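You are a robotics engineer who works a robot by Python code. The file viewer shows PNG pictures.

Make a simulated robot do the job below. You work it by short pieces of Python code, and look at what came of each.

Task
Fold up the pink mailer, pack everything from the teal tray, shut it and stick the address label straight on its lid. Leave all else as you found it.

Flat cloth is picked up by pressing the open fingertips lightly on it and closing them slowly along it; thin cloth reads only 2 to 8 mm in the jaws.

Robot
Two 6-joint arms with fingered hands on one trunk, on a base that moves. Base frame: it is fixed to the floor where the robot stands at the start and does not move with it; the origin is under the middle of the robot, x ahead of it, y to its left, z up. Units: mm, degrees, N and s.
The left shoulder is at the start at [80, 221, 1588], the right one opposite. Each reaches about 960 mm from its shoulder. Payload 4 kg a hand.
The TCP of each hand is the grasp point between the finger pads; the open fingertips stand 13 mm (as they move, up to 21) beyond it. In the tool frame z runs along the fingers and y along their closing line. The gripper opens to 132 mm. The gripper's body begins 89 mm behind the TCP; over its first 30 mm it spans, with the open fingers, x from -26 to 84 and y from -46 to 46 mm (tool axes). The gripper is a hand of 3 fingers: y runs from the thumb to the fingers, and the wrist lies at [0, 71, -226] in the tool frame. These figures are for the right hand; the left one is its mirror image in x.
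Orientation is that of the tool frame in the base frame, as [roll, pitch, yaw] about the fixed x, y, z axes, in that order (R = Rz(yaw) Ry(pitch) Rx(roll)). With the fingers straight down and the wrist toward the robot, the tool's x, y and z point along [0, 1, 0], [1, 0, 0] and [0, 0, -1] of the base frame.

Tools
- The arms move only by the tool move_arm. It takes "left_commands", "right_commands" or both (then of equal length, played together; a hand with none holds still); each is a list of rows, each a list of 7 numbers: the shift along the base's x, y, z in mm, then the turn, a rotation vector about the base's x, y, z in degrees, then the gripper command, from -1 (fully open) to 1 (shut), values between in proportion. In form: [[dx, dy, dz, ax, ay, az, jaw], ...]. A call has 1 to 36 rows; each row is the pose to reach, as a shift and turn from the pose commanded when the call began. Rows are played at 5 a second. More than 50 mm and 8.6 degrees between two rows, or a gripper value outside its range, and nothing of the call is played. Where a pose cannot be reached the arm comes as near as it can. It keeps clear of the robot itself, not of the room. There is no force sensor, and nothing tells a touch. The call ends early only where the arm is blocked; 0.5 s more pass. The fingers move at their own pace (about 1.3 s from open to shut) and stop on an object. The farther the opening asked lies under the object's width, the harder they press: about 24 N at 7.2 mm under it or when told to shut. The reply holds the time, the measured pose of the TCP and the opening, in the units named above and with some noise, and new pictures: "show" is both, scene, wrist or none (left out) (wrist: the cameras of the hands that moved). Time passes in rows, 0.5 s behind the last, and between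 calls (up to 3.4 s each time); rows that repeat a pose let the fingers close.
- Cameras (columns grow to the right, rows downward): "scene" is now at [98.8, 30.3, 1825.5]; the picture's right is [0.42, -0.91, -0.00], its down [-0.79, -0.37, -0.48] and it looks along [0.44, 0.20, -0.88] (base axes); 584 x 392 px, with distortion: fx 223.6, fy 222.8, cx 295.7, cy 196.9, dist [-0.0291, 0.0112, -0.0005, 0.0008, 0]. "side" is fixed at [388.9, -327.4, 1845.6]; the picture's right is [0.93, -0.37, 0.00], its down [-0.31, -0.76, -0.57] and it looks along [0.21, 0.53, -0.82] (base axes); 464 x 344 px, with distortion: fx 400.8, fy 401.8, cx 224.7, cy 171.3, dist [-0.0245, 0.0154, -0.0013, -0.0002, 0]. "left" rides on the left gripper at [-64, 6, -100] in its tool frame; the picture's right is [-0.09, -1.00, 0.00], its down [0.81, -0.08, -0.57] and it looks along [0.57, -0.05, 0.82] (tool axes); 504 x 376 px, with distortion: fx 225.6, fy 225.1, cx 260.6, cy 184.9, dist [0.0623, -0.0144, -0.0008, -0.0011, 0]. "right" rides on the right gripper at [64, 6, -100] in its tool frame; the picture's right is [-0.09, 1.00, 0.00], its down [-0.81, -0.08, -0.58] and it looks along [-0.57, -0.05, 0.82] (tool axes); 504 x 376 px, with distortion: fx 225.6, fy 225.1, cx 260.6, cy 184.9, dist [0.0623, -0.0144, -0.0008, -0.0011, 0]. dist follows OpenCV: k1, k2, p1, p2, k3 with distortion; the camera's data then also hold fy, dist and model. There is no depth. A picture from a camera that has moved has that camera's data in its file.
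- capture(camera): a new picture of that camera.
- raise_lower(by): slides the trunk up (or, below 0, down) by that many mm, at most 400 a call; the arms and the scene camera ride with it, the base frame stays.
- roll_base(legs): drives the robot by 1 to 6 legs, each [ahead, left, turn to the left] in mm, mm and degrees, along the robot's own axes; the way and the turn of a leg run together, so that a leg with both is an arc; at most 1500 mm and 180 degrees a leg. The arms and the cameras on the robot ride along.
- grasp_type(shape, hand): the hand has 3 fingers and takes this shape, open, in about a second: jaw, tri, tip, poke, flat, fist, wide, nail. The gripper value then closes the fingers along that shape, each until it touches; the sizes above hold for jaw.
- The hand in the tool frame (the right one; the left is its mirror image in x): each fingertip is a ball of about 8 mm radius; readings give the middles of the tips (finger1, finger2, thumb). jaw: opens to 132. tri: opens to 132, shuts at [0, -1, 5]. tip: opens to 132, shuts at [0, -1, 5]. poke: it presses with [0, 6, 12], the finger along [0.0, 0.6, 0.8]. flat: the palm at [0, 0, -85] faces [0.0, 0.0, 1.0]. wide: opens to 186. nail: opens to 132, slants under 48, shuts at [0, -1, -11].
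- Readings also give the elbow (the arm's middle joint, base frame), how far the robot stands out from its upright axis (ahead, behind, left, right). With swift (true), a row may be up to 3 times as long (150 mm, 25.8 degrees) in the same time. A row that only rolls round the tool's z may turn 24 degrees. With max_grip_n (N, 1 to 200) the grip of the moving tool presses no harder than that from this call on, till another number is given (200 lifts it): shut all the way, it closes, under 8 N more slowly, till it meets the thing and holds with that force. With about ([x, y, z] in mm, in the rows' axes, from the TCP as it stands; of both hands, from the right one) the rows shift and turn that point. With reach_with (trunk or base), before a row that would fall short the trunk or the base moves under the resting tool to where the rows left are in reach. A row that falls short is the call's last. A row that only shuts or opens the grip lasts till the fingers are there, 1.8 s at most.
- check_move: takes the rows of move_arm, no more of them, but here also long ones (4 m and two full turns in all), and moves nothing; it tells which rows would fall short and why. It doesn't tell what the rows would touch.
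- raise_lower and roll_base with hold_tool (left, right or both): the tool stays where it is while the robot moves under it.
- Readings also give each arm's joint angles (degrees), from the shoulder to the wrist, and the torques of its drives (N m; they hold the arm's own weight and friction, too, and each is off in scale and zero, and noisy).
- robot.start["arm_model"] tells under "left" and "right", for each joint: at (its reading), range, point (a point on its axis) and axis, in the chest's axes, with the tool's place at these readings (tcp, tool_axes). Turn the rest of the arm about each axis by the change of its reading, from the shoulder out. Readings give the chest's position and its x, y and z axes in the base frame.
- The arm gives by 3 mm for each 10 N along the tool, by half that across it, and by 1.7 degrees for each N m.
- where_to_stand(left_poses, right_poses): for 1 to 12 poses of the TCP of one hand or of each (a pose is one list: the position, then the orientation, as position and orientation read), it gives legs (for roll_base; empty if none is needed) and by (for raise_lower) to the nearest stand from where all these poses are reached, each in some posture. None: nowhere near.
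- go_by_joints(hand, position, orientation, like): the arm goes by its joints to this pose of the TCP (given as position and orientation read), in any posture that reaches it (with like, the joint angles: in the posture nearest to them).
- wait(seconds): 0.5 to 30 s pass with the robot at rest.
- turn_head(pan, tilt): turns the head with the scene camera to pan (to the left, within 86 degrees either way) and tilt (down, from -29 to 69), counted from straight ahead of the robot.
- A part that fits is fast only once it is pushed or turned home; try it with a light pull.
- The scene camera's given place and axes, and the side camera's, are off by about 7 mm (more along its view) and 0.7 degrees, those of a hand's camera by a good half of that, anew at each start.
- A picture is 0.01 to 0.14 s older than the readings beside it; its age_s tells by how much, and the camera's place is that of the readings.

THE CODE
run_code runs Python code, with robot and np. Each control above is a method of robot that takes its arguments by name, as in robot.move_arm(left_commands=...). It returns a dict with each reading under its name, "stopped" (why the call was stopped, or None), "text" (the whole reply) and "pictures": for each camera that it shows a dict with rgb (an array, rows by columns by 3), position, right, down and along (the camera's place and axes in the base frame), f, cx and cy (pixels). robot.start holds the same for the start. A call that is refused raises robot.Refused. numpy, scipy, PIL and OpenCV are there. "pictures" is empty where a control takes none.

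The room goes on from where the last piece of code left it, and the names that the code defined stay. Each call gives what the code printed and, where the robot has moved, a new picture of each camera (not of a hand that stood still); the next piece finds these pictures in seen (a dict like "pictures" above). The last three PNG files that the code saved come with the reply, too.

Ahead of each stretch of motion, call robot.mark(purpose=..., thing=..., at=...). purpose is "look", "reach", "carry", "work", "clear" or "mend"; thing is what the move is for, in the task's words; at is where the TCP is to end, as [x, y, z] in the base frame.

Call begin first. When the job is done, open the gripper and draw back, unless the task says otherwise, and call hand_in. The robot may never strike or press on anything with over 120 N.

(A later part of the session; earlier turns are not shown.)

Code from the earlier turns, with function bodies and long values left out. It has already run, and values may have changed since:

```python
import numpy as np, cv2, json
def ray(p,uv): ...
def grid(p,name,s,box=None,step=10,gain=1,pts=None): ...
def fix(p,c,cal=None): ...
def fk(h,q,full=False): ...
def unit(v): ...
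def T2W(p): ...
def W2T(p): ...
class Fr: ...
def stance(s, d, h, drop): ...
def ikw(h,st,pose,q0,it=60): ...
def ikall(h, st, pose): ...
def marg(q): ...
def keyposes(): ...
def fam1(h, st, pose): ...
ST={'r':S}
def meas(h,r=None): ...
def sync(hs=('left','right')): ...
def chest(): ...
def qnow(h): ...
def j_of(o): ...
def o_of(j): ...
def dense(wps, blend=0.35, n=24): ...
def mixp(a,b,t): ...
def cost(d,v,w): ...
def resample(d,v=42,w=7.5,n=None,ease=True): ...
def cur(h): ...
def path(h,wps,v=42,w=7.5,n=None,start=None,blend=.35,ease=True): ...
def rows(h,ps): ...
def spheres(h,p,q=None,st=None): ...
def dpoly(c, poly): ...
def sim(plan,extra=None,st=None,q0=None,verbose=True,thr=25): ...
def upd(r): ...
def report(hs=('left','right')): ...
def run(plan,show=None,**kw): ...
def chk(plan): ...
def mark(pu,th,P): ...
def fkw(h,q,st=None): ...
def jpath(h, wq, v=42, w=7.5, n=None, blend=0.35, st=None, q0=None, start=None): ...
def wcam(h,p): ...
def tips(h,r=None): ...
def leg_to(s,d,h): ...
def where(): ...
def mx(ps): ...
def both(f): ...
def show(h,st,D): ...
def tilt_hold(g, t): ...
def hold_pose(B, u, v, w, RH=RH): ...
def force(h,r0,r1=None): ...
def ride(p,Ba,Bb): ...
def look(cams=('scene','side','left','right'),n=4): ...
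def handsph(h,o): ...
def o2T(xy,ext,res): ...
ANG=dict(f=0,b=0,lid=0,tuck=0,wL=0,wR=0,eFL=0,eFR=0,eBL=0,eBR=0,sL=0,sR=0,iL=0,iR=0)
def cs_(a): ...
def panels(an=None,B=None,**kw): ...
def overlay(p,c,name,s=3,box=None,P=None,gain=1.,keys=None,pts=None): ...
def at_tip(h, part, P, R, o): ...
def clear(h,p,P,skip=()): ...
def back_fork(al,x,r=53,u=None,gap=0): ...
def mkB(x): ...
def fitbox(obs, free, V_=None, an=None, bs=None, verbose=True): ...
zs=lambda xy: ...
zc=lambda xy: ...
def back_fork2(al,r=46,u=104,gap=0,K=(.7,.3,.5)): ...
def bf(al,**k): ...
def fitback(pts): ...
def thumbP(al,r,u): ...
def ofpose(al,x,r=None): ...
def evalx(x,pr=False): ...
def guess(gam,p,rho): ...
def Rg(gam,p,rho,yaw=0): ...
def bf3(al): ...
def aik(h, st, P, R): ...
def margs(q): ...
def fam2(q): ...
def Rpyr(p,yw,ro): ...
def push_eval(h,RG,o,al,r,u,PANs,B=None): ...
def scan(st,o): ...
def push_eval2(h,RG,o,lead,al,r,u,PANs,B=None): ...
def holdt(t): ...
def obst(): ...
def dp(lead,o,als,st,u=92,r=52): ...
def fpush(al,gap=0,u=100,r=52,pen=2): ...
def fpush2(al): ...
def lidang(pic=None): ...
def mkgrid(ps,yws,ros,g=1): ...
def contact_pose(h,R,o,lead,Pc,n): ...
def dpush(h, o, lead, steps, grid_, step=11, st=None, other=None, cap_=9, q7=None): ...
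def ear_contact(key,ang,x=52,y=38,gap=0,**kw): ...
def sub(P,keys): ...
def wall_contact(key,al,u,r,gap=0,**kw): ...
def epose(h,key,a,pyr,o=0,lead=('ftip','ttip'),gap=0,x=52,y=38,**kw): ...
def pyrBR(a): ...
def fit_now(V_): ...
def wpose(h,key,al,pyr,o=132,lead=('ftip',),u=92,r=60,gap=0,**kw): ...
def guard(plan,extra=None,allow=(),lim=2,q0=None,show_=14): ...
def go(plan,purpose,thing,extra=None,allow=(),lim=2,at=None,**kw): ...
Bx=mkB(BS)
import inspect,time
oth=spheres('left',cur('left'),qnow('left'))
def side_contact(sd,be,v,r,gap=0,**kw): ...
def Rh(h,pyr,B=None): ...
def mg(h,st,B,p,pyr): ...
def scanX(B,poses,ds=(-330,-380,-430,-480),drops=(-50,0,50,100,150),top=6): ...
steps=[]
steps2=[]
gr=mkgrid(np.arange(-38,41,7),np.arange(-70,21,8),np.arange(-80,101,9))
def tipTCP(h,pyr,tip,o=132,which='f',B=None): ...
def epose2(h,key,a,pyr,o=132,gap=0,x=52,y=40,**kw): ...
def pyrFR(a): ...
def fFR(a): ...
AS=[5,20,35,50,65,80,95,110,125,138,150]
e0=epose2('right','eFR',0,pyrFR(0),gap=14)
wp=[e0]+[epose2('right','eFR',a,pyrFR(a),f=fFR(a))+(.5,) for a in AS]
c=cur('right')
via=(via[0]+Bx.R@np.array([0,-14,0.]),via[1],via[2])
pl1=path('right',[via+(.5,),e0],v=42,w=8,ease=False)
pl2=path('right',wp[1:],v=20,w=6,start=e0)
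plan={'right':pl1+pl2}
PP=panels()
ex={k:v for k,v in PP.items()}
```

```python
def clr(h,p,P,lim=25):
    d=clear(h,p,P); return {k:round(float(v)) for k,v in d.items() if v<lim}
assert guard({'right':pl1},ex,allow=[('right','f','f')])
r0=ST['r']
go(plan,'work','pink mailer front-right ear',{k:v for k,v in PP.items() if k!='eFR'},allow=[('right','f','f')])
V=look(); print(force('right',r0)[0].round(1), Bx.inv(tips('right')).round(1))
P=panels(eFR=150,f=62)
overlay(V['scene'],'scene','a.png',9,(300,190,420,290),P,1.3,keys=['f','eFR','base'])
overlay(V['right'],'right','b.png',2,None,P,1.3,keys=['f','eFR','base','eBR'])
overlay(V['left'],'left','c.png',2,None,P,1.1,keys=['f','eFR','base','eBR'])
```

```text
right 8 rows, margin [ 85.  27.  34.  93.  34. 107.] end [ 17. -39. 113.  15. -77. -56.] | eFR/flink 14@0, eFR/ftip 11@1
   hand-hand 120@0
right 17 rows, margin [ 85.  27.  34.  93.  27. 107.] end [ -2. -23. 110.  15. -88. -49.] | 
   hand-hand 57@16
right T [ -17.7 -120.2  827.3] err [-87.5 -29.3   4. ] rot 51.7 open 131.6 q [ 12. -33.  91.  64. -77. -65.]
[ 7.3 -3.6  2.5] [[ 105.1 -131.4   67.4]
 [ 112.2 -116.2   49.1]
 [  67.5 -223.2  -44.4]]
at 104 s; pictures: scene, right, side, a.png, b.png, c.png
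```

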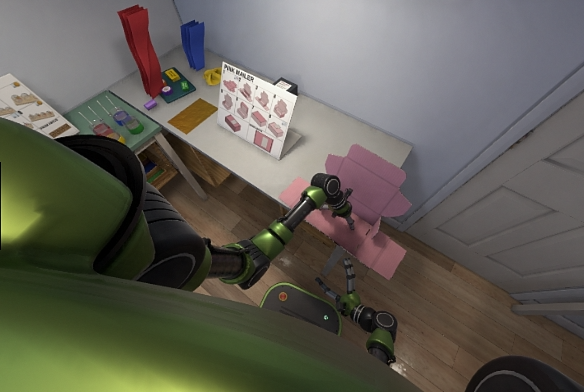

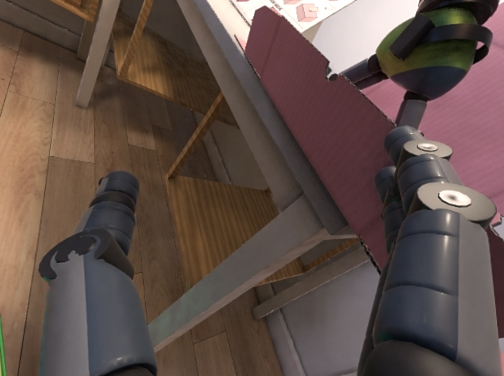

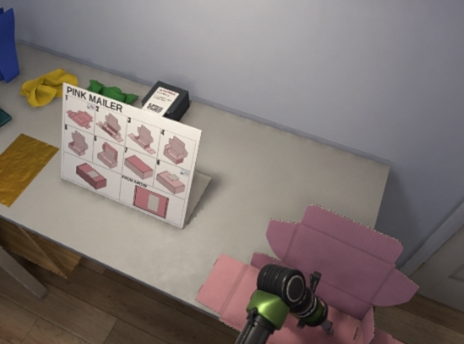

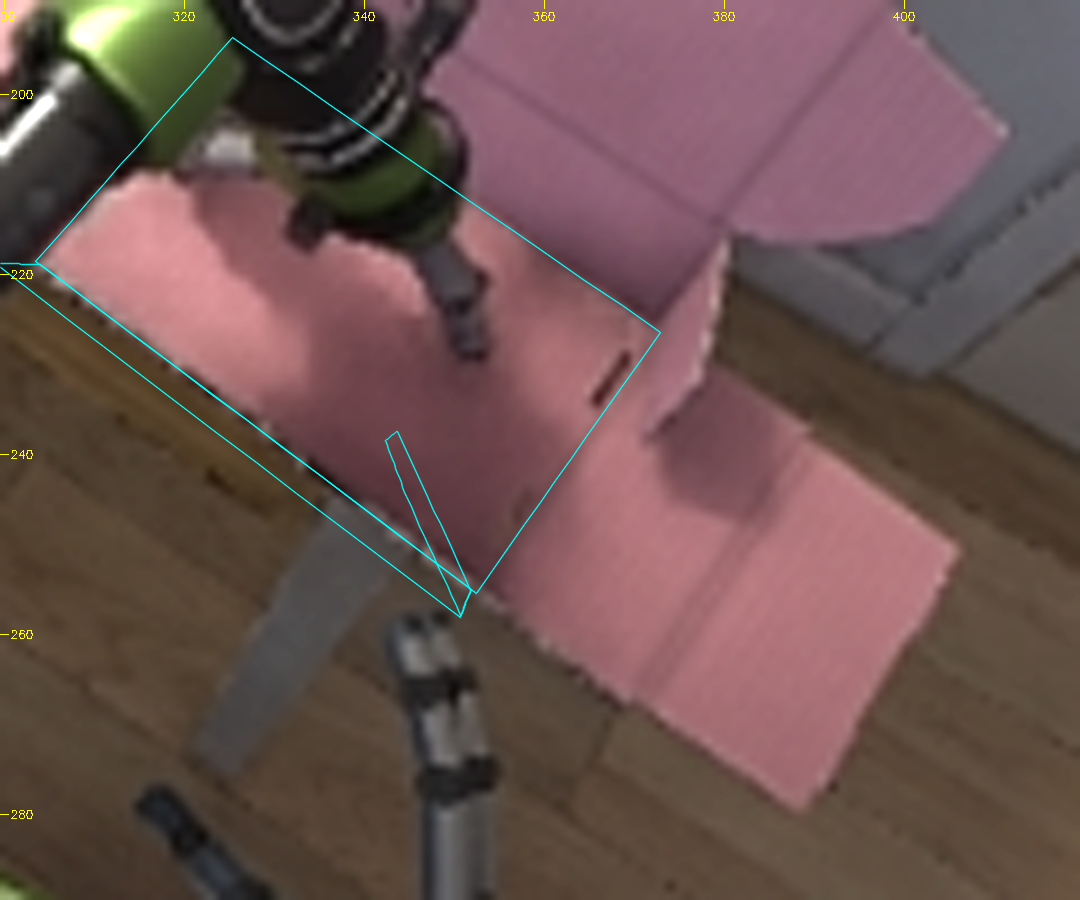

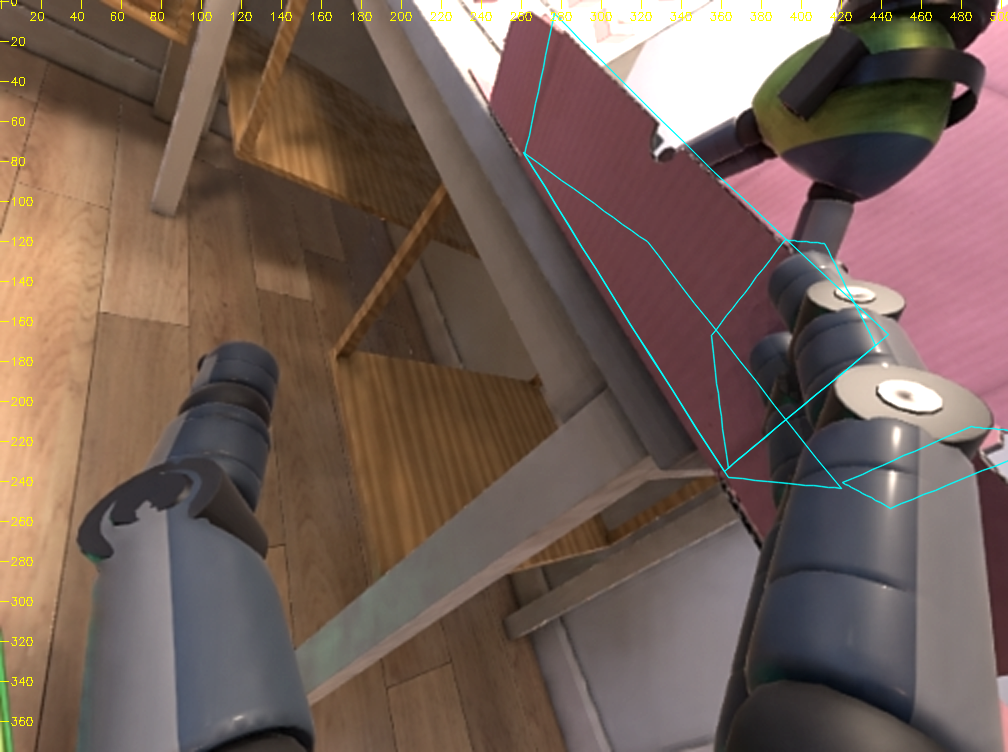

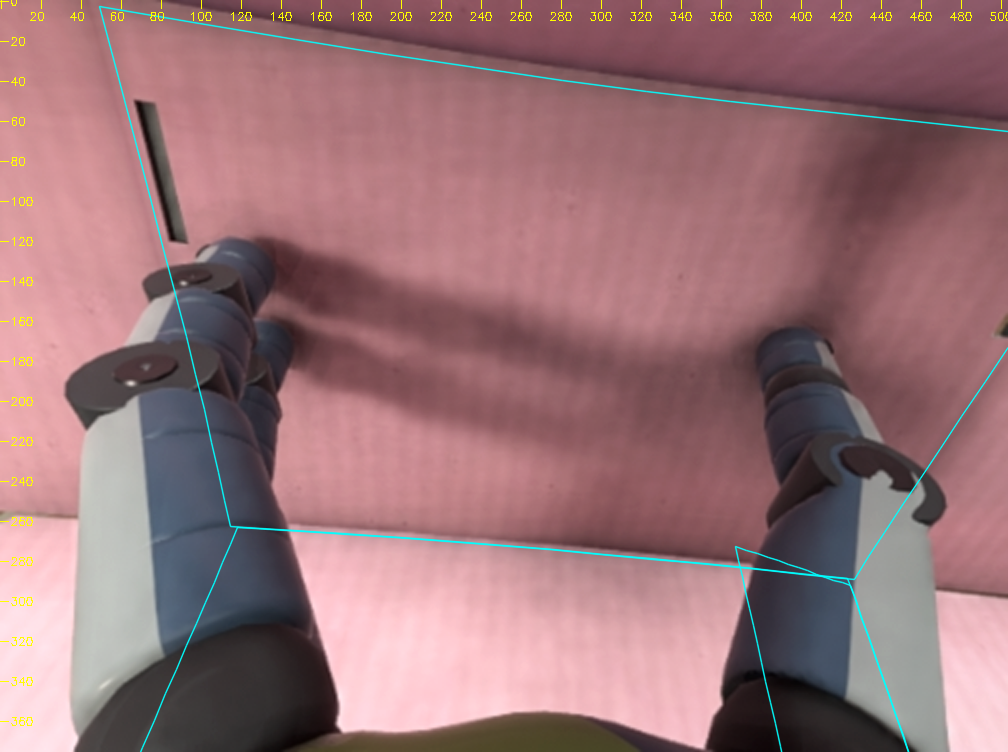

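```python
print(ST['r']['text'][:1200])
for i,p in enumerate(plan['right'][:8]):
    q,e=ikw('right',chest(),p,qnow('right')); pts=fk('right',q,True)[2]; print(i,W2T(p[0]).round(),q.round(),'elbow',pts[2].round())
```

```text
t: 103.8
left_position: [667.6, -146.2, 835.7]
left_orientation: [179.1, 8.0, -139.4]
left_opening: 131.1
left_shape: jaw
left_fingertips: [[-11.8, 74.0, 4.8], [12.0, 73.5, 5.2], [-0.5, -74.5, 4.3]]
left_joint angles: [-18.0, 5.6, 0.0, 89.4, 38.6, -85.3, 90.9]
left_joint torques: [1.3, 4.93, 0.3, 2.11, -0.08, -1.07, -0.06]
left_elbow: [326.7, -321.8, 1068.8]
right_position: [592.8, -353.6, 827.3]
right_orientation: [94.3, -46.2, -169.6]
right_opening: 131.6
right_shape: jaw
right_fingertips: [[12.4, 74.2, 4.3], [-12.4, 73.6, 5.5], [-0.1, -74.8, 3.8]]
right_joint angles: [11.7, -33.4, 0.0, 90.8, 64.0, -76.8, -64.6]
right_joint torques: [-1.93, -6.54, 2.04, 5.52, 0.85, -0.49, -0.1]
right_elbow: [500.7, -741.2, 1100.9]
right hand out of reach, approached as far as the arm can: row 2 (row 2: the arm would meet the robot's body; short by 7.0 mm and 3.0 degrees)
right joints allow a turn about the tool's z of: [0.0, -50.0]
trunk travel left (down, up): [-690.0, 150.0]
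robot x, y, heading: [401.8, -558.1, 54.9]
stands out: [565.0, 290.0, 310.0, 306.0]
chest position: [402.2, -560.2, 1437.2]
chest axes: [[0.5744, 0.8185, -0.0003], [-0.8185, 0.5744, 0.0006], [0.0007, -0.0001, 1.0]]
head pan
0 [ -28. -116.  829.] [  6. -31.  87.  71. -74. -64.] elbow [ -86. -204. -340.]
1 [ -11. -119.  824.] [ 13. -34.  92.  60. -77. -64.] elbow [ -95. -182. -334.]
2 [   6. -122.  819.] [ 18. -35.  97.  51. -79. -63.] elbow [-101. -165. -328.]
3 [  24. -123.  815.] [ 21. -37. 102.  43. -80. -63.] elbow [-105. -153. -324.]
4 [  41. -122.  810.] [ 22. -38. 105.  36. -80. -62.] elbow [-109. -148. -320.]
5 [  59. -119.  805.] [ 21. -38. 108.  29. -79. -61.] elbow [-113. -148. -318.]
6 [  77. -116.  800.] [ 20. -39. 111.  22. -78. -59.] elbow [-117. -152. -316.]
7 [  95. -112.  796.] [ 17. -39. 113.  15. -77. -56.] elbow [-122. -160. -315.]
at 104 s; pictures: none, as the robot has not moved
```

```python
sync(['right'])
src=inspect.getsource(aik).replace("ok&=~((ex<70)&(ey<152))","ok&=~((ex<70)&(ey<152))&~((ex<-40)&(ey<194))")
exec(src)
def cm(plan,**kw):
    n=max(len(v) for v in plan.values()); plan={h:list(v)+[v[-1]]*(n-len(v)) for h,v in plan.items()}
    idx=list(range(n)) if n<=36 else sorted(set(np.linspace(0,n-1,36).round().astype(int)))
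    t=robot.check_move(**{h+'_commands':rows(h,[v[i] for i in idx]) for h,v in plan.items()})['text']
    return t
print(cm({'right':plan['right'][2:]}))
_run=run
def go(plan,purpose,thing,extra=None,allow=(),lim=2,at=None,**kw):
    if not guard(plan,extra,allow,lim): raise RuntimeError('guard')
    t=cm(plan)
    if 'short' in t and 'no row' not in t.lower(): print(t); raise RuntimeError('check_move')
    h=list(plan)[0]; mark(purpose,thing,plan[h][-1][0] if at is None else at); r=run(plan,**kw)
    if r['stopped']: raise RuntimeError('stopped')
    if 'out of reach' in r['text']: print([l for l in r['text'].split('\n') if 'out of reach' in l]); sync(list(plan)); raise RuntimeError('short')
    return r
print(cm({'right':[cur('right')]}))
gr=mkgrid(np.arange(4,81,7),np.arange(-70,41,8),np.arange(-110,41,8))
o1=dpush('right',132,('ftip',),steps,gr,other=oth)
```

```text
right hand would fall short: row 1, 2, 3, 4, 5, 6, 7, 8, 9, 10, 11, 12, 13, 14, 15 (row 1: the arm would meet the robot's body; short by 24.0 mm and 10.0 degrees; another posture of the arm reaches the last pose; with reach_with the robot looks for a place from which the rows are in reach)
right fingertips at the last pose, as now bent (base frame): [[665.0, -275.0, 878.0], [687.0, -268.0, 872.0], [681.0, -371.0, 764.0]]
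every row is in reach
right fingertips at the last pose, as now bent (base frame): [[635.0, -335.0, 886.0], [651.0, -331.0, 869.0], [539.0, -365.0, 775.0]]
right ('ftip',) 132 cost 18
   (-8, (np.int64(39), np.int64(-46), np.int64(10)), 13, [-8, -43, 115, -2, -59, -27])
   (15, (np.int64(39), np.int64(-46), np.int64(10)), 20, [-2, -41, 115, -1, -61, -33])
   (35, (np.int64(39), np.int64(-46), np.int64(10)), 15, [-2, -39, 116, -1, -64, -33])
   (55, (np.int64(39), np.int64(-46), np.int64(10)), 12, [3, -35, 116, 0, -68, -39])
   (75, (np.int64(39), np.int64(-38), np.int64(2)), 18, [5, -30, 114, 6, -75, -44])
   (95, (np.int64(39), np.int64(-30), np.int64(-6)), 20, [5, -26, 112, 11, -81, -47])
   (115, (np.int64(39), np.int64(-22), np.int64(-14)), 20, [4, -23, 109, 15, -87, -47])
   (135, (np.int64(39), np.int64(-22), np.int64(-14)), 14, [-1, -24, 109, 15, -85, -43])
   (155, (np.int64(39), np.int64(-14), np.int64(-14)), 10, [-2, -21, 107, 15, -87, -50])
at 104 s; pictures: scene, side
```

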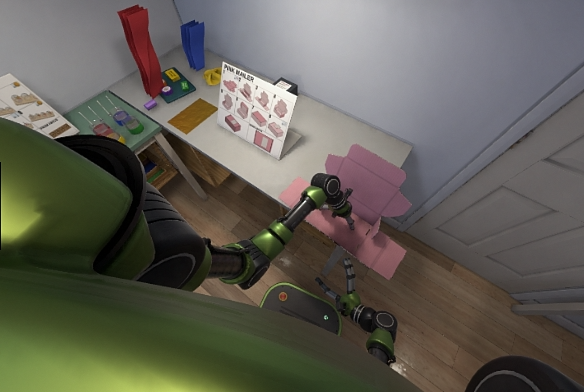

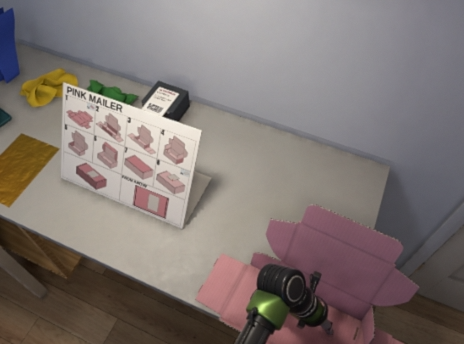

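```python
def go(plan,purpose,thing,extra=None,allow=(),lim=2,at=None,**kw):
    if not guard(plan,extra,allow,lim): raise RuntimeError('guard')
    t=cm(plan)
    if 'every row is in reach' not in t: print(t); raise RuntimeError('check_move')
    h=list(plan)[0]; mark(purpose,thing,plan[h][-1][0] if at is None else at); r=run(plan,**kw)
    if r['stopped']: raise RuntimeError('stopped')
    if 'out of reach' in r['text']: print([l for l in r['text'].split('\n') if 'out of reach' in l]); sync(list(plan)); raise RuntimeError('short')
    return r
def pyrFR(a): return [39,np.interp(a,[0,55,115,155],[-46,-46,-22,-15]),np.interp(a,[0,55,115],[10,10,-14])]
e0=epose2('right','eFR',0,pyrFR(0),gap=12)
wp=[epose2('right','eFR',a,pyrFR(a),f=fFR(a))+(.5,) for a in AS]
pl1=jpath('right',[(e0[:2],-1)],v=42,w=8)
pl2=path('right',wp,v=20,w=6,start=e0)
plan={'right':pl1+pl2}
print(guard({'right':pl1},ex,allow=[]), cm(plan)[:300])
print([clr('right',epose2('right','eFR',a,pyrFR(a),f=fFR(a)),panels(eFR=a,f=fFR(a))) for a in AS])
```

```text
right 10 rows, margin [ 97.  22.  33. 104.  40. 110.] end [ -5. -44. 114.  -2. -58. -30.] | eFR/ftip 12@9
   hand-hand 131@0
True every row is in reach
right fingertips at the last pose, as now bent (base frame): [[665.0, -275.0, 878.0], [687.0, -269.0, 873.0], [680.0, -371.0, 764.0]]
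[{'eFR': -1}, {'eFR': -1}, {'eFR': -1}, {'eFR': -1}, {'eFR': -1}, {'eFR': -1}, {'eFR': -1}, {'eFR': -1}, {'eFR': -1}, {'f': 22, 'eFR': -1}, {'f': 17, 'eFR': -1}]
at 104 s; pictures: scene, side
```

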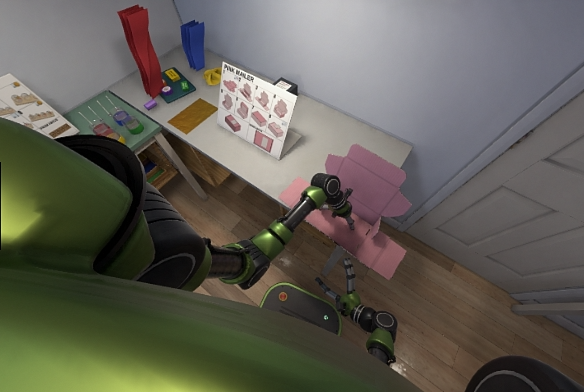

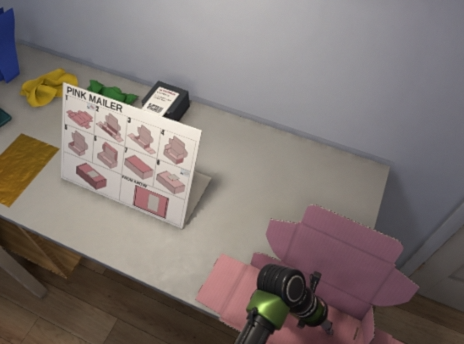

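```python
r0=ST['r']
go(plan,'work','pink mailer front-right ear',{k:v for k,v in PP.items() if k!='eFR'},allow=[('right','f','f')],show='none')
V=look(); print(force('right',r0)[0].round(1), Bx.inv(tips('right')).round(1))
P=panels(eFR=150,f=62)
overlay(V['scene'],'scene','a.png',9,(300,190,420,290),P,1.3,keys=['f','eFR','base'])
overlay(V['right'],'right','b.png',2,None,P,1.3,keys=['f','eFR','base','eBR'])
overlay(V['left'],'left','c.png',2,None,P,1.1,keys=['f','eFR','base','eBR'])
```

```text
right 20 rows, margin [ 97.  22.  32. 104.  27. 110.] end [ -2. -24. 110.  15. -87. -47.] | 
   hand-hand 57@19
right T [ 20.6 -35.5 821.6] err [ 1.1  1.3 -1.8] rot 0.1 open 130.9 q [ -2. -24. 110.  15. -87. -48.]
[-4.4  8.6 -0.8] [[  76.2  -66.7   59.2]
 [  87.   -46.9   52. ]
 [ 160.3 -117.   -57.1]]
at 108 s; pictures: scene, right, side, a.png, b.png, c.png
```

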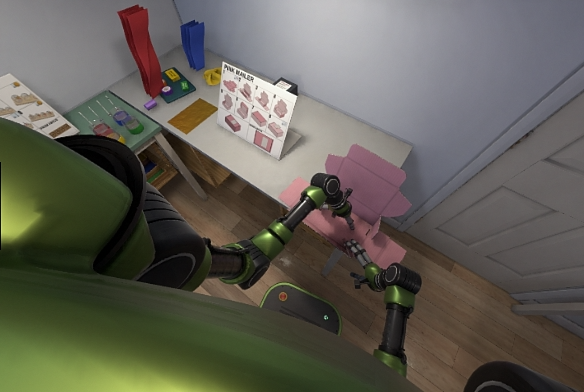

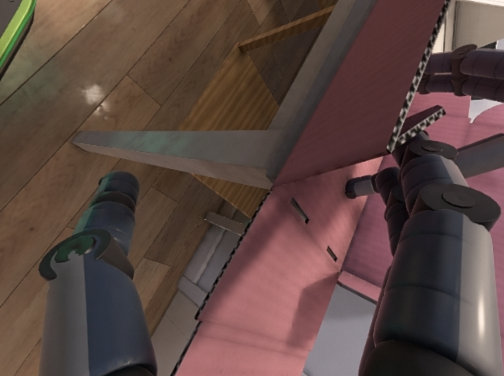

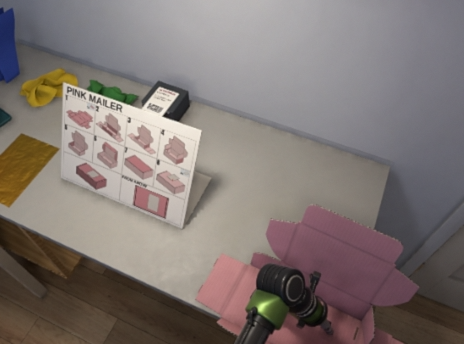

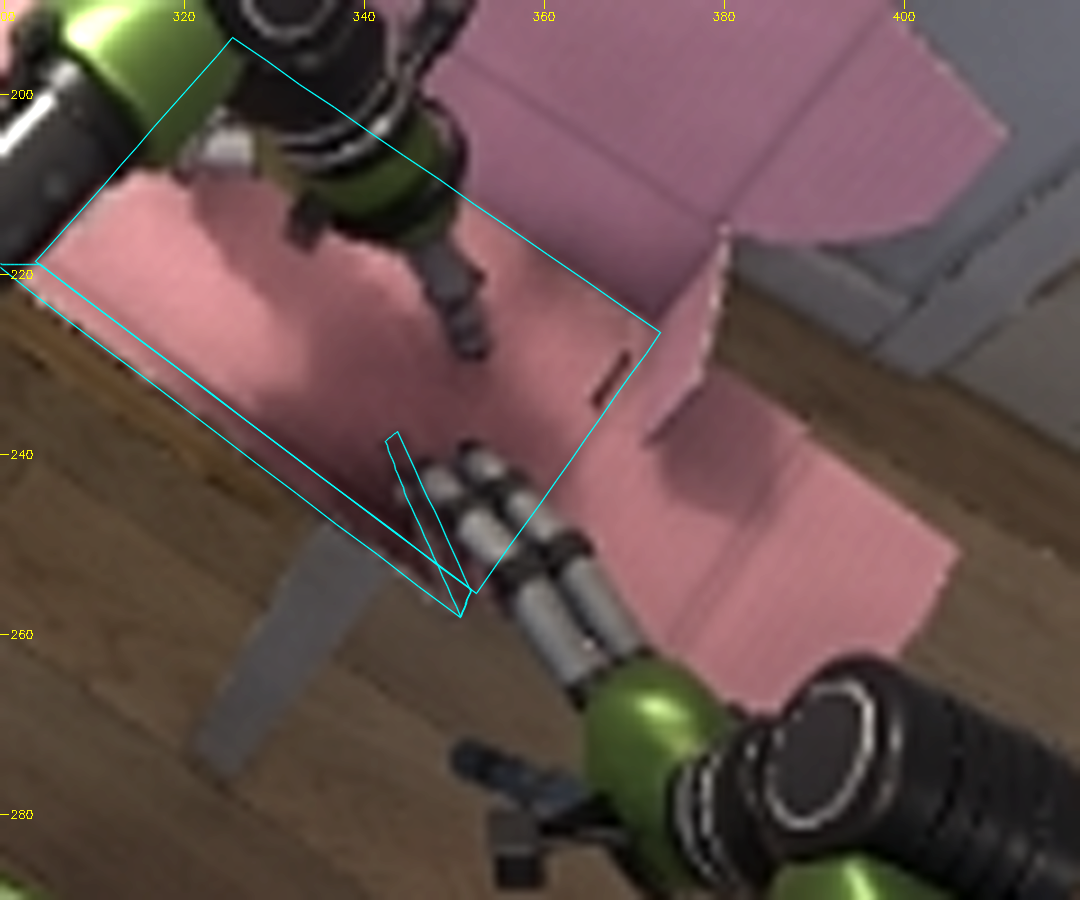

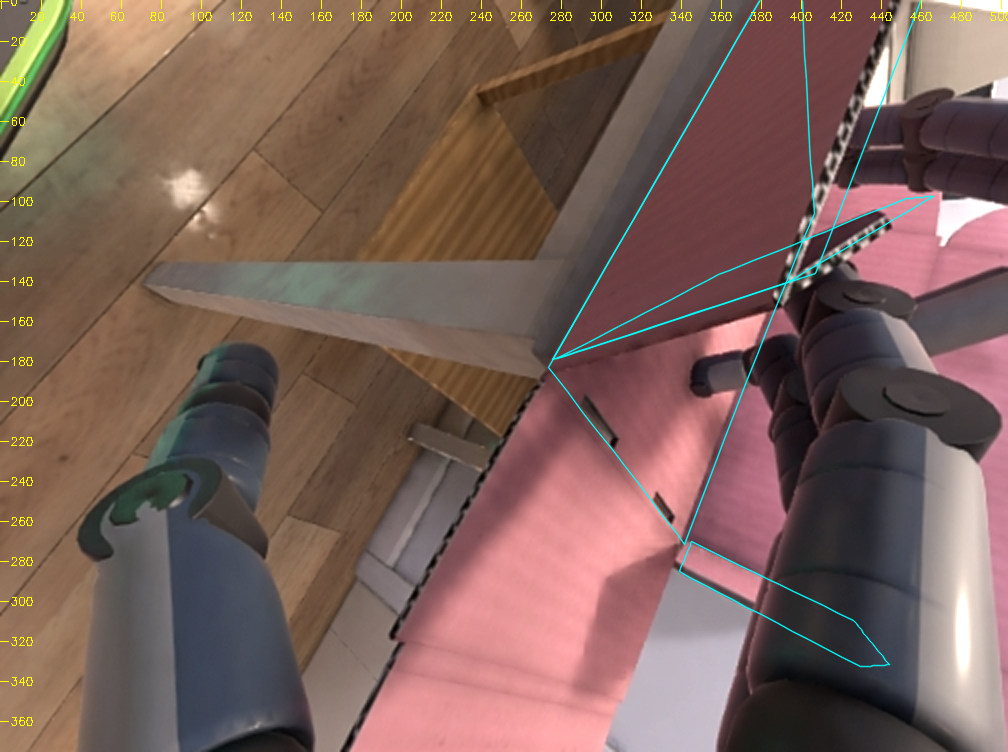

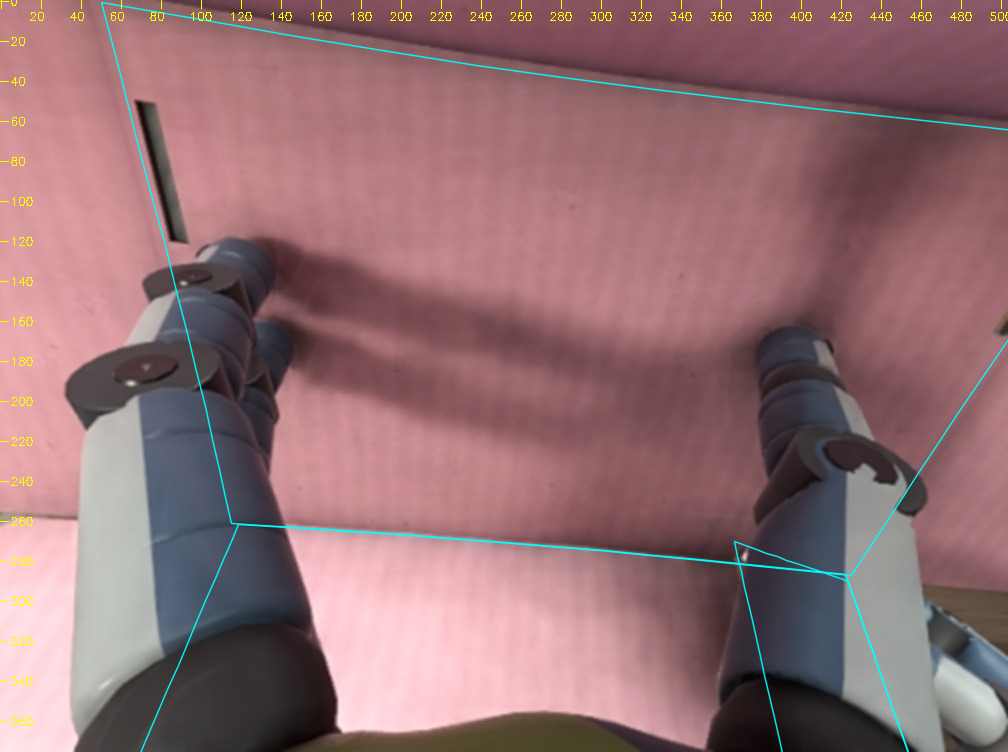

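```python
grid(V['right'],'a.png',6,(350,60,490,190),10,1.6)
ob=[('right','f',2,(391,150)),('right','f',(2,3),(420,68)),('right','f',(2,3),(445,3)),('right','eFR',3,(443,108)),('right','f',1,(273,186)),('scene','f',(2,3),(330,243.3)),('scene','f',(2,3),(310,228))]
an,bs=fitbox(ob,['f','eFR'])
an,bs=fitbox(ob,['f','eFR','s','d'])
grid(V['scene'],'b.png',14,(300,215,380,275),10,1.6)
```

```text
{'f': '58.5±1.1', 'eFR': '33.5±3.8'} rms 7.82 max 29.9
{'f': '60.6±1.9', 'eFR': '-56.7±2.7', 's': '-92.0±1.9', 'd': '60.2±2.8'} rms 5.60 max 22.8
at 108 s; pictures: a.png, b.png
```

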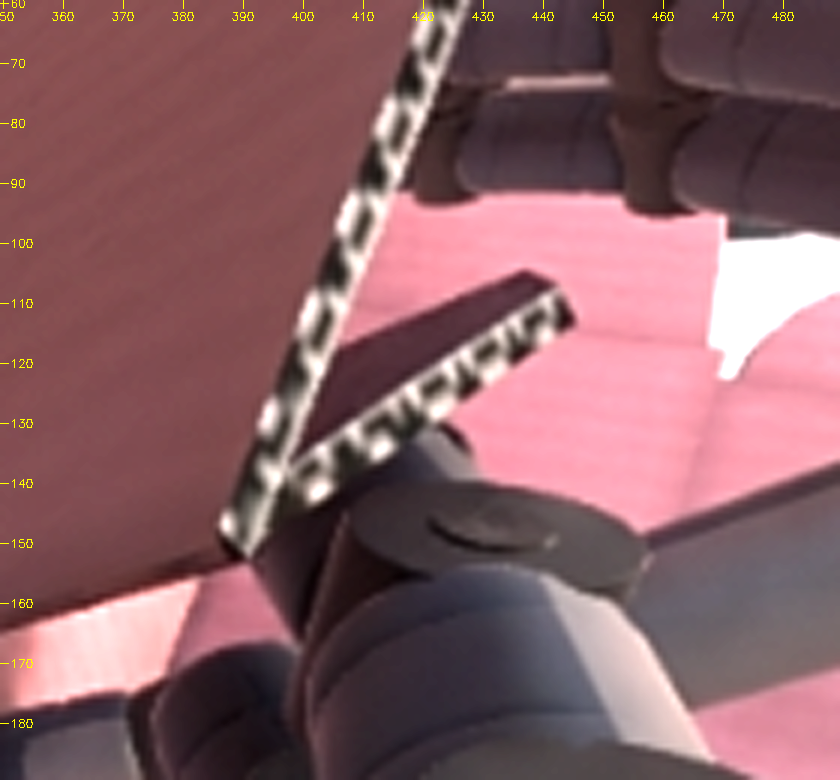

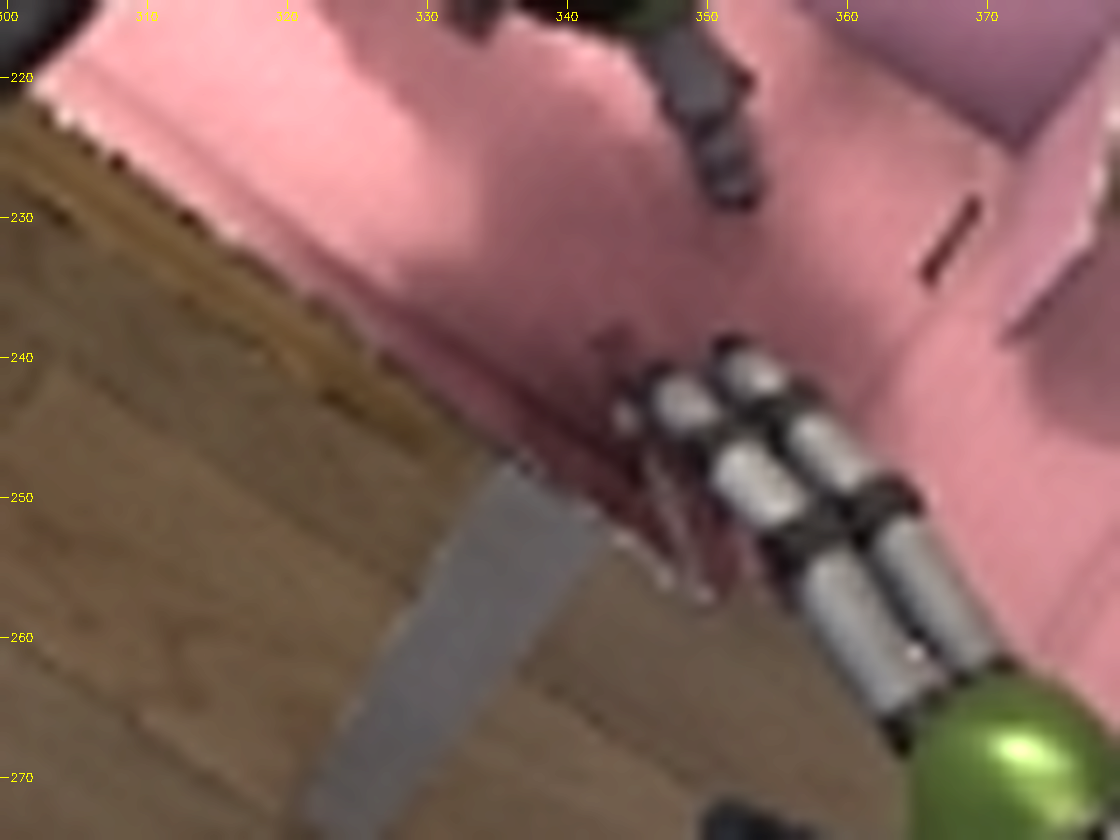

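```python
ob=[('right','f',2,(389,150)),('right','f',(2,3),(409,92)),('right','f',(2,3),(423,61)),('right','eFR',3,(443.5,110.5)),('right','eFR',(3,4),(415,131)),('right','f',1,(273,186)),('scene','f',(2,3),(330,243)),('scene','f',(2,3),(310,227)),('scene','f',2,(350,257.3))]
a0=dict(ANG); a0.update(f=60,eFR=145)
an,bs=fitbox(ob,['f','eFR'],an=a0)
an,bs=fitbox(ob,['f','eFR','s','d','z'],an=a0)
an,bs=fitbox(ob[:6],['f','eFR','s','d','z'],an=a0)
# ear angle relative to wall directly: both top edges lie in one plane (normal = wall's up direction)
q=fix(V['right'],'right')
for f_ in(56,60,64):
    co,si=cs_(f_); e=Bx.R@np.array([0,-co,si]); o=Bx.p([118,-77,1.5])
    def hit(uv,h): v=ray(q,uv)[0]; return q['position']+v*((o+e*h-q['position'])@e)/(v@e)
    w1=hit((423,61),71)-hit((389,150),71); e1=hit((443.5,110.5),69)-hit((400,141),69)
    print(f_,180-np.degrees(np.arccos(unit(w1)@unit(e1))),Bx.inv(hit((389,150),71)).round(1),Bx.inv(hit((443.5,110.5),69)).round(1))
```

```text
{'f': '60.6±1.3', 'eFR': '143.8±3.0'} rms 1.44 max 4.3
{'f': '60.9±1.8', 'eFR': '149.9±2.6', 's': '-95.6±1.9', 'd': '66.4±2.6', 'z': '-4.6±1.6'} rms 0.42 max 1.1
{'f': '61.6±1.9', 'eFR': '151.0±2.6', 's': '-96.0±2.5', 'd': '67.5±3.2', 'z': '-5.3±1.8'} rms 0.17 max 0.4
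56 152.49597313098752 [ 123.  -111.6   63.8] [ 93.4 -98.2  70.5]
60 151.97199278880856 [ 122.7 -111.3   63.7] [ 91.1 -96.1  70.1]
64 151.30109934078737 [ 122.8 -111.4   63.7] [ 89.  -94.3  69.8]
at 108 s; pictures: none, as the robot has not moved
```

```python
for tip,ps in (([200,-10,-45],(-10,0,10,20)),([182,-10,-8],(-10,0,10,20)),([168,-10,32],(0,10,20)),([130,-10,62],(0,20,40)),([130,0,45],(40,60,75,90))):
    for p_ in ps:
        row=[]
        for yw,ro in((0,0),(-15,0),(-30,0),(-15,15),(-30,20)):
            P,R=tipTCP('right',(p_,yw,ro),tip,132 if p_<40 else 70,'t'); q,ok=aik('right',chest(),P[None],R[None]); row.append((int(margs(q)[0]) if ok[0] else None,int(q[0,0]),int(q[0,4]),int(q[0,5])))
        print(tip,p_,row)
```

```text
[200, -10, -45] -10 [(21, 38, -93, -124), (29, 41, -85, -117), (40, 42, -74, -113), (36, 43, -78, -132), (None, 41, -61, -134)]
[200, -10, -45] 0 [(22, 34, -92, -115), (32, 37, -82, -108), (44, 36, -70, -100), (41, 38, -73, -122), (None, 34, -54, -120)]
[200, -10, -45] 10 [(24, 29, -90, -108), (33, 31, -81, -98), (43, 29, -68, -86), (44, 31, -70, -111), (None, 25, -50, -102)]
[200, -10, -45] 20 [(26, 23, -88, -99), (34, 23, -80, -87), (43, 20, -70, -72), (44, 22, -68, -99), (None, 15, -52, -82)]
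[182, -10, -8] -10 [(18, 35, -96, -116), (28, 38, -86, -110), (41, 38, -73, -105), (37, 39, -77, -124), (None, 35, -57, -126)]
[182, -10, -8] 0 [(20, 31, -94, -109), (30, 33, -84, -101), (42, 32, -70, -93), (40, 33, -74, -115), (None, 27, -52, -111)]
[182, -10, -8] 10 [(21, 26, -93, -101), (31, 27, -83, -91), (40, 24, -70, -79), (43, 26, -71, -104), (None, 19, -50, -91)]
[182, -10, -8] 20 [(22, 20, -92, -94), (30, 19, -84, -81), (36, 16, -73, -65), (37, 18, -71, -92), (33, 9, -55, -73)]
[168, -10, 32] 0 [(17, 29, -97, -102), (28, 30, -86, -94), (None, 28, -71, -85), (39, 30, -75, -108), (None, 22, -51, -101)]
[168, -10, 32] 10 [(18, 24, -96, -95), (28, 24, -86, -84), (None, 20, -72, -71), (35, 23, -74, -97), (None, 14, -52, -82)]
[168, -10, 32] 20 [(17, 17, -97, -88), (26, 16, -88, -75), (29, 12, -78, -59), (30, 15, -75, -86), (26, 5, -60, -66)]
[130, -10, 62] 0 [(19, 22, -95, -94), (32, 22, -82, -85), (None, 17, -66, -74), (35, 20, -70, -98), (None, 8, -44, -84)]
[130, -10, 62] 20 [(17, 10, -97, -79), (25, 8, -89, -65), (24, 3, -79, -48), (25, 5, -76, -75), (22, -5, -63, -52)]
[130, -10, 62] 40 [(12, 0, -102, -71), (15, -2, -99, -55), (18, -6, -96, -37), (25, -5, -89, -64), (24, -12, -86, -46)]
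[130, 0, 45] 40 [(15, 0, -99, -72), (17, -1, -97, -56), (20, -5, -94, -38), (27, -4, -87, -65), (28, -11, -83, -47)]
[130, 0, 45] 60 [(4, -13, -110, -64), (1, -13, -113, -48), (0, -14, -114, -32), (9, -16, -105, -58), (7, -19, -107, -46)]
[130, 0, 45] 75 [(-3, -21, -118, -61), (-7, -20, -122, -46), (-11, -18, -126, -31), (-1, -23, -116, -58), (-4, -23, -119, -48)]
[130, 0, 45] 90 [(-9, -28, -124, -59), (-14, -25, -129, -46), (-18, -22, -133, -31), (-9, -28, -124, -59), (-13, -26, -128, -51)]
at 108 s; pictures: none, as the robot has not moved
```

```python
s0,d0,h0=-4,-404,11.3
for dr in(150,90,40,0,-40):
    st=stance(s0,d0,h0,dr); row=[]
    for p_,tip,o in((15,[165,-5,10],132),(20,[130,0,55],75),(45,[130,0,52],60),(65,[130,0,35],40),(75,[130,0,30],10),(85,[130,0,28],10)):
        P,R=tipTCP('right',(p_,0,0),tip,o,'t'); q,ok=aik('right',st,P[None],R[None]); row.append((p_,int(margs(q)[0]) if ok[0] else None))
    print(dr,'R',row,'L',[(p_,int(mg('left',st,Bx,[u_,0,42],(p_,0,90))[0])) for p_ in(25,35) for u_ in(-200,-112)])
```

```text
150 R [(15, 21), (20, 20), (45, 11), (65, 4), (75, 1), (85, -3)] L [(25, 24), (25, 17), (35, 20), (35, 14)]
90 R [(15, 29), (20, 28), (45, 21), (65, 14), (75, 10), (85, 5)] L [(25, -99), (25, 31), (35, 33), (35, 25)]
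40 R [(15, 36), (20, 36), (45, 29), (65, 22), (75, 18), (85, 12)] L [(25, -99), (25, -99), (35, -99), (35, 38)]
0 R [(15, 42), (20, 42), (45, 36), (65, 29), (75, 25), (85, 19)] L [(25, -99), (25, -99), (35, -99), (35, -99)]
-40 R [(15, 49), (20, 49), (45, 44), (65, 36), (75, 32), (85, 27)] L [(25, -99), (25, -99), (35, -99), (35, -99)]
at 108 s; pictures: none, as the robot has not moved
```

```python
def flapsim(h,sd,poses,b0=0.,f0=0.,rest=0.,bmax=92,B=None,verbose=True,keys=None):
    # frictionless quasi-static flap (base crease b, top fold f) pushed by the hand
    x=np.array([b0,f0],float); out=[]
    for i,p in enumerate(poses):
        c,r,nm=spheres(h,p); nm=np.array(nm)
        def pen(x):
            P=panels(B=B,**{'s'+sd:x[0],'i'+sd:x[1]}); return [dpoly(c,P[k+sd])-r-.5 for k in 'sti']
        def E(x):
            d=x[0]-rest; e=.5*d*d if abs(d)<63 else 63*abs(d)-.5*63**2
            t=x[1]/2; e+=2*(.5*t*t if abs(t)<63 else 63*abs(t)-.5*63**2)
            return e+400*sum((np.minimum(d_,0)**2).sum() for d_ in pen(x))+200*max(0,x[0]-bmax)**2
        for it in range(60):
            g=np.array([(E(x+d)-E(x-d))/.2 for d in np.eye(2)*.1]); stp=1.5
            while stp>.03 and E(x-stp*g/(np.linalg.norm(g)+1e-9))>=E(x): stp/=2
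            if stp<=.03: break
            x=x-stp*g/np.linalg.norm(g)
        rest=max(rest,x[0]-63); D=pen(x)
        ct=sorted({(k,n) for k,d in zip('sti',D) for n in nm[d<1.]}); body=min(d[np.isin(nm,['palm','cam','body'])].min() for d in D)
        out.append(x.copy())
        if verbose: print(i,x.round(),'body %.0f'%body,[k+':'+n for k,n in ct])
    return out
def tp(h,pyr,tip,o=132,which='t',B=None): return tipTCP(h,pyr,tip,o,which,B)+(j_of(o),)
ANG.update(f=65,eFR=86)
back=[epose2('right','eFR',a,pyrFR(150),f=f_,gap=g_)+(.5,) for a,f_,g_ in((135,62,0),(118,64,1),(100,65,3),(82,65,6))]
print([Bx.inv(p[0]+p[1]@[0,-74.3,5]).round() for p in back])
lift=[tp('right',(22,-15,-6),[212,-55,-52])+(.5,),tp('right',(6,-14,0),[200,-22,-28])+(.5,),tp('right',(4,-12,0),[193,-15,-2])+(.5,),tp('right',(5,-10,0),[179,-12,23])+(.5,),tp('right',(8,-8,0),[160,-10,44])+(.5,),tp('right',(11,-6,0),[142,-8,56])+(.5,),tp('right',(14,-5,0),[128,-6,60])]
pl=path('right',back+lift,v=24,w=6.5); plan={'right':pl}
PP=panels(); guard(plan,{k:v for k,v in PP.items() if k not in('sR','tR','iR')}); print(cm(plan)[:200])
dn=[]; prev=cur('right')
for p in pl: dn+=[mixp(prev,p,t) for t in(.25,.5,.75,1)]; prev=p
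t0=time.time(); o_=flapsim('right','R',dn,verbose=False); 
for i in range(3,len(dn),4): flapsim('right','R',[dn[i]],*o_[i],rest=max(0,o_[i][0]-63))
```

```text
[array([ 171., -112.,  -52.]), array([ 187., -105.,  -51.]), array([ 204., -104.,  -51.]), array([ 221., -109.,  -54.])]
right 15 rows, margin [ 73.  42.  36. 119.  22.  71.] end [ 14. -13. 111.  36. -93. -80.] | eFR/flink -9@0, eFR/ftip -8@2, eFR/tlink 12@14, eFR/ttip 9@14
   hand-hand 61@0
   NOT OK [('right', ('eFR', 'flink'), -9, 0), ('right', ('eFR', 'ftip'), -8, 2)]
right hand would fall short: row 4, 5, 6, 7, 8, 9, 10, 11, 12, 13 (row 4: the arm would meet the robot's body; short by 6.0 mm and 3.0 degrees; another posture of the arm reaches the last pose; with r
0 [0. 0.] body 46 []
0 [0. 0.] body 43 []
0 [0. 0.] body 43 []
0 [0. 0.] body 34 []
0 [0. 0.] body 25 ['i:tlink']
0 [  7. -14.] body 23 ['i:tlink']
0 [ 13. -27.] body 24 ['i:tlink']
0 [ 18. -22.] body 15 ['i:tlink']
0 [ 20. -16.] body 14 ['i:tlink']
0 [24. -6.] body 12 ['i:tlink']
0 [30. -1.] body 10 ['i:tlink', 's:ttip']
0 [50.  0.] body 25 ['s:ttip']
0 [71.  0.] body 49 ['s:ttip']
0 [85.  0.] body 68 ['s:ttip']
0 [91.  0.] body 76 ['s:ttip']
at 108 s; pictures: scene, side
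```

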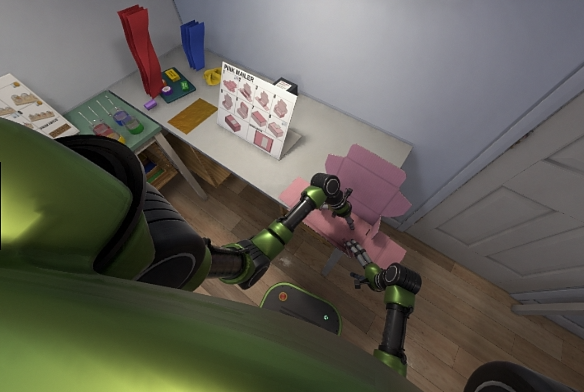

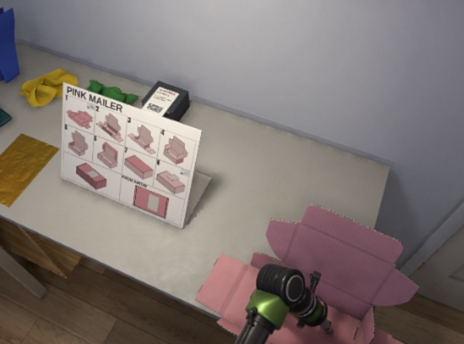

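```python
st=chest(); res=[]
for q2 in(-35,-25,-15,-8,0):
    lo,hi=0,75
    for it in range(6):
        m=(lo+hi)/2; q=np.array([m,q2,100,40,-85,-70.]); P,R=fkw('right',q,st)
        qa=np.array([-5,q2,100,40,-85,-70.]); Pa,Ra=fkw('right',qa,st)
        t=cm({'right':[(Pa,Ra,-1),(P,R,-1)]})
        if 'every row' in t: lo=m
        else: hi=m
    q[0]=lo; res.append((q2,lo,fk('right',q,True)[2][2].round())); print(res[-1])
for i,p in enumerate(pl):
    q,ok=aik('right',st,p[0][None],p[1][None]); print(i,q[0].round(),fk('right',q[0],True)[2][2].round())
```

```text
(-35, 10.546875, array([-105., -188., -329.]))
(-25, 15.234375, array([ -44., -189., -356.]))
(-15, 65.625, array([  51., -167., -372.]))
(-8, 0, array([  62., -221., -376.]))
(0, 0, array([ 114., -221., -375.]))
0 [  1. -24. 110.  15. -89. -51.] [ -39. -219. -359.]
1 [  7. -23. 110.  14. -91. -56.] [ -35. -208. -360.]
2 [ 13. -24. 110.  14. -91. -62.] [ -37. -196. -359.]
3 [ 19. -23. 108.  18. -89. -71.] [ -29. -185. -360.]
4 [ 23. -22. 105.  23. -87. -79.] [ -18. -181. -363.]
5 [ 27. -20. 102.  28. -85. -86.] [  -7. -180. -365.]
6 [ 30. -19.  99.  34. -85. -92.] [   4. -180. -367.]
7 [ 33. -17.  97.  40. -85. -98.] [  14. -182. -369.]
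8 [  34.  -15.   95.   45.  -86. -101.] [  24. -186. -371.]
9 [ 32. -15.  98.  45. -89. -99.] [  26. -189. -372.]
10 [ 29. -15. 102.  44. -90. -95.] [  24. -192. -372.]
11 [ 25. -15. 106.  42. -91. -90.] [  23. -197. -372.]
12 [ 20. -14. 109.  40. -92. -86.] [  26. -203. -373.]
13 [ 16. -13. 110.  37. -93. -82.] [  30. -208. -374.]
14 [ 14. -13. 111.  36. -93. -80.] [  32. -210. -374.]
at 108 s; pictures: scene, side
```

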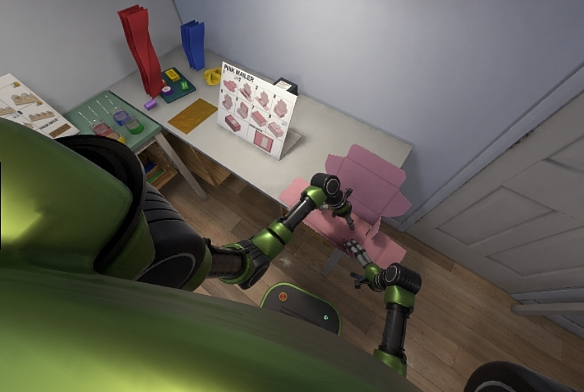

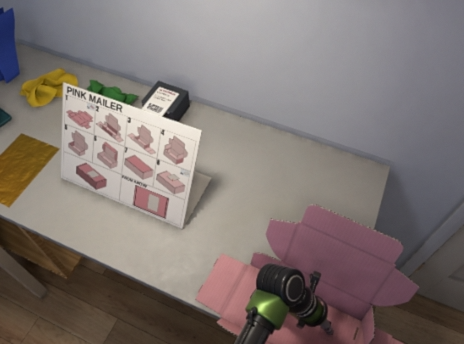

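```python
src=src.replace("ok&=~((ex<70)&(ey<152))&~((ex<-40)&(ey<194))","ok&=ey>np.interp(ex,[20,51,70,110],[192,170,155,60])"); exec(src)
def okq(h,ps,st):
    q,ok=aik(h,st,np.array([p[0] for p in ps]),np.array([p[1] for p in ps])); return ok.astype(int).tolist(),int(margs(q).min())
lift=[tp('right',(20,-14,-8),[226,-95,-62])+(.5,),tp('right',(0,-12,0),[212,-45,-52])+(.5,),tp('right',(-6,-10,0),[200,-18,-22])+(.5,),tp('right',(-5,-10,0),[194,-14,2])+(.5,),tp('right',(-1,-9,0),[180,-12,24])+(.5,),tp('right',(5,-8,0),[160,-10,44])+(.5,),tp('right',(10,-6,0),[142,-8,56])+(.5,),tp('right',(14,-5,0),[128,-6,60])]
pl=path('right',back+lift,v=26,w=7)
c0=chest()
for up_ in(0,40,65,90):
    print(up_,okq('right',pl,(c0[0]+[0,0,up_],c0[1])))
dn=[]; prev=cur('right')
for p in pl: dn+=[mixp(prev,p,t) for t in(.25,.5,.75,1)]; prev=p
o_=flapsim('right','R',dn,verbose=False); 
for i in range(3,len(dn),4): flapsim('right','R',[dn[i]],*o_[i],rest=max(0,o_[i][0]-63))
```

```text
0 ([1, 1, 1, 0, 0, 0, 0, 0, 1, 1, 1, 1, 1, 1, 1, 1, 1], 22)
40 ([1, 1, 1, 0, 0, 0, 0, 0, 1, 1, 1, 1, 1, 1, 1, 1, 1], 27)
65 ([1, 1, 1, 0, 0, 0, 0, 1, 1, 1, 1, 1, 1, 1, 1, 1, 1], 30)
90 ([1, 1, 1, 0, 0, 0, 1, 1, 1, 1, 1, 1, 1, 1, 1, 1, 1], 33)
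0 [0. 0.] body 46 []
0 [0. 0.] body 43 []
0 [0. 0.] body 42 []
0 [0. 0.] body 38 []
0 [0. 0.] body 36 []
0 [0. 0.] body 33 []
0 [0. 0.] body 30 []
0 [0. 0.] body 27 []
0 [0. 0.] body 26 []
0 [0. 0.] body 24 []
0 [6. 4.] body 20 ['i:tlink']
0 [14.  7.] body 16 ['i:tlink', 's:tlink', 's:ttip', 't:tlink']
0 [32.  8.] body 22 ['s:tlink', 's:ttip']
0 [52.  6.] body 36 ['s:ttip']
0 [71.  5.] body 58 ['s:ttip']
0 [85.  5.] body 75 ['s:ttip']
0 [91.  5.] body 82 ['s:ttip']
at 108 s; pictures: none, as the robot has not moved
```

```python
st65=(c0[0]+[0,0,65],c0[1])
for ro_,yw_ in((-24,-8),(-30,-5),(-30,0),(-36,0)):
    pyrs=[(39,-14,-16),(37,(yw_-14)/2,(ro_-16)/2),(34,yw_,ro_),(28,yw_,ro_)]
    back=[epose2('right','eFR',a,py,f=f_,gap=g_)+(.5,) for (a,f_,g_),py in zip(((135,62,0),(118,64,1),(100,65,3),(82,65,6)),pyrs)]
    lift=[tp('right',(14,yw_,ro_),[216,-100,-60])+(.5,),tp('right',(-2,-4,ro_*.6),[208,-52,-50])+(.5,),tp('right',(-6,-6,-6),[200,-20,-22])+(.5,),tp('right',(-5,-8,0),[194,-14,2])+(.5,),tp('right',(-1,-8,0),[180,-12,24])+(.5,),tp('right',(5,-7,0),[160,-10,44])+(.5,),tp('right',(10,-6,0),[142,-8,56])+(.5,),tp('right',(14,-5,0),[128,-6,60])]
    pl=path('right',back+lift,v=26,w=7)
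    print(ro_,yw_,okq('right',pl,st65),okq('right',pl,c0),[clr('right',p,sub(panels(),['sR','iR']),14) for p in pl[:11]])
```

```text
-24 -8 ([1, 1, 1, 1, 1, 1, 1, 1, 1, 1, 1, 1, 1, 1, 1, 1], 24) ([1, 1, 0, 0, 1, 1, 1, 1, 1, 1, 1, 1, 1, 1, 1, 1], 15) [{}, {}, {}, {}, {}, {'iR': 14}, {'iR': 14}, {'iR': 12}, {'iR': 1}, {'sR': 3, 'iR': -10}, {'sR': -1, 'iR': 2}]
-30 -5 ([1, 1, 1, 1, 1, 1, 1, 1, 1, 1, 1, 1, 1, 1, 1, 1, 1], 21) ([1, 1, 1, 1, 1, 1, 1, 1, 1, 1, 1, 1, 1, 1, 1, 1, 1], 11) [{}, {}, {}, {}, {}, {'iR': 13}, {'iR': 14}, {}, {'iR': 11}, {'iR': 0}, {'sR': 4, 'iR': -11}]
-30 0 ([1, 1, 1, 1, 1, 1, 1, 1, 1, 1, 1, 1, 1, 1, 1, 1, 1], 20) ([1, 1, 1, 1, 1, 1, 1, 1, 1, 1, 1, 1, 1, 1, 1, 1, 1], 9) [{}, {}, {}, {}, {'iR': 9}, {'iR': 10}, {'iR': 13}, {}, {'iR': 11}, {'iR': 1}, {'sR': 5, 'iR': -10}]
-36 0 ([1, 1, 1, 1, 1, 1, 1, 1, 1, 1, 1, 1, 1, 1, 1, 1, 1, 1], 17) ([1, 1, 1, 1, 1, 1, 1, 1, 1, 1, 1, 1, 1, 1, 1, 1, 1, 1], 6) [{}, {}, {}, {}, {}, {'iR': 8}, {'iR': 12}, {}, {}, {'iR': 9}, {'iR': 0}]
at 108 s; pictures: none, as the robot has not moved
```

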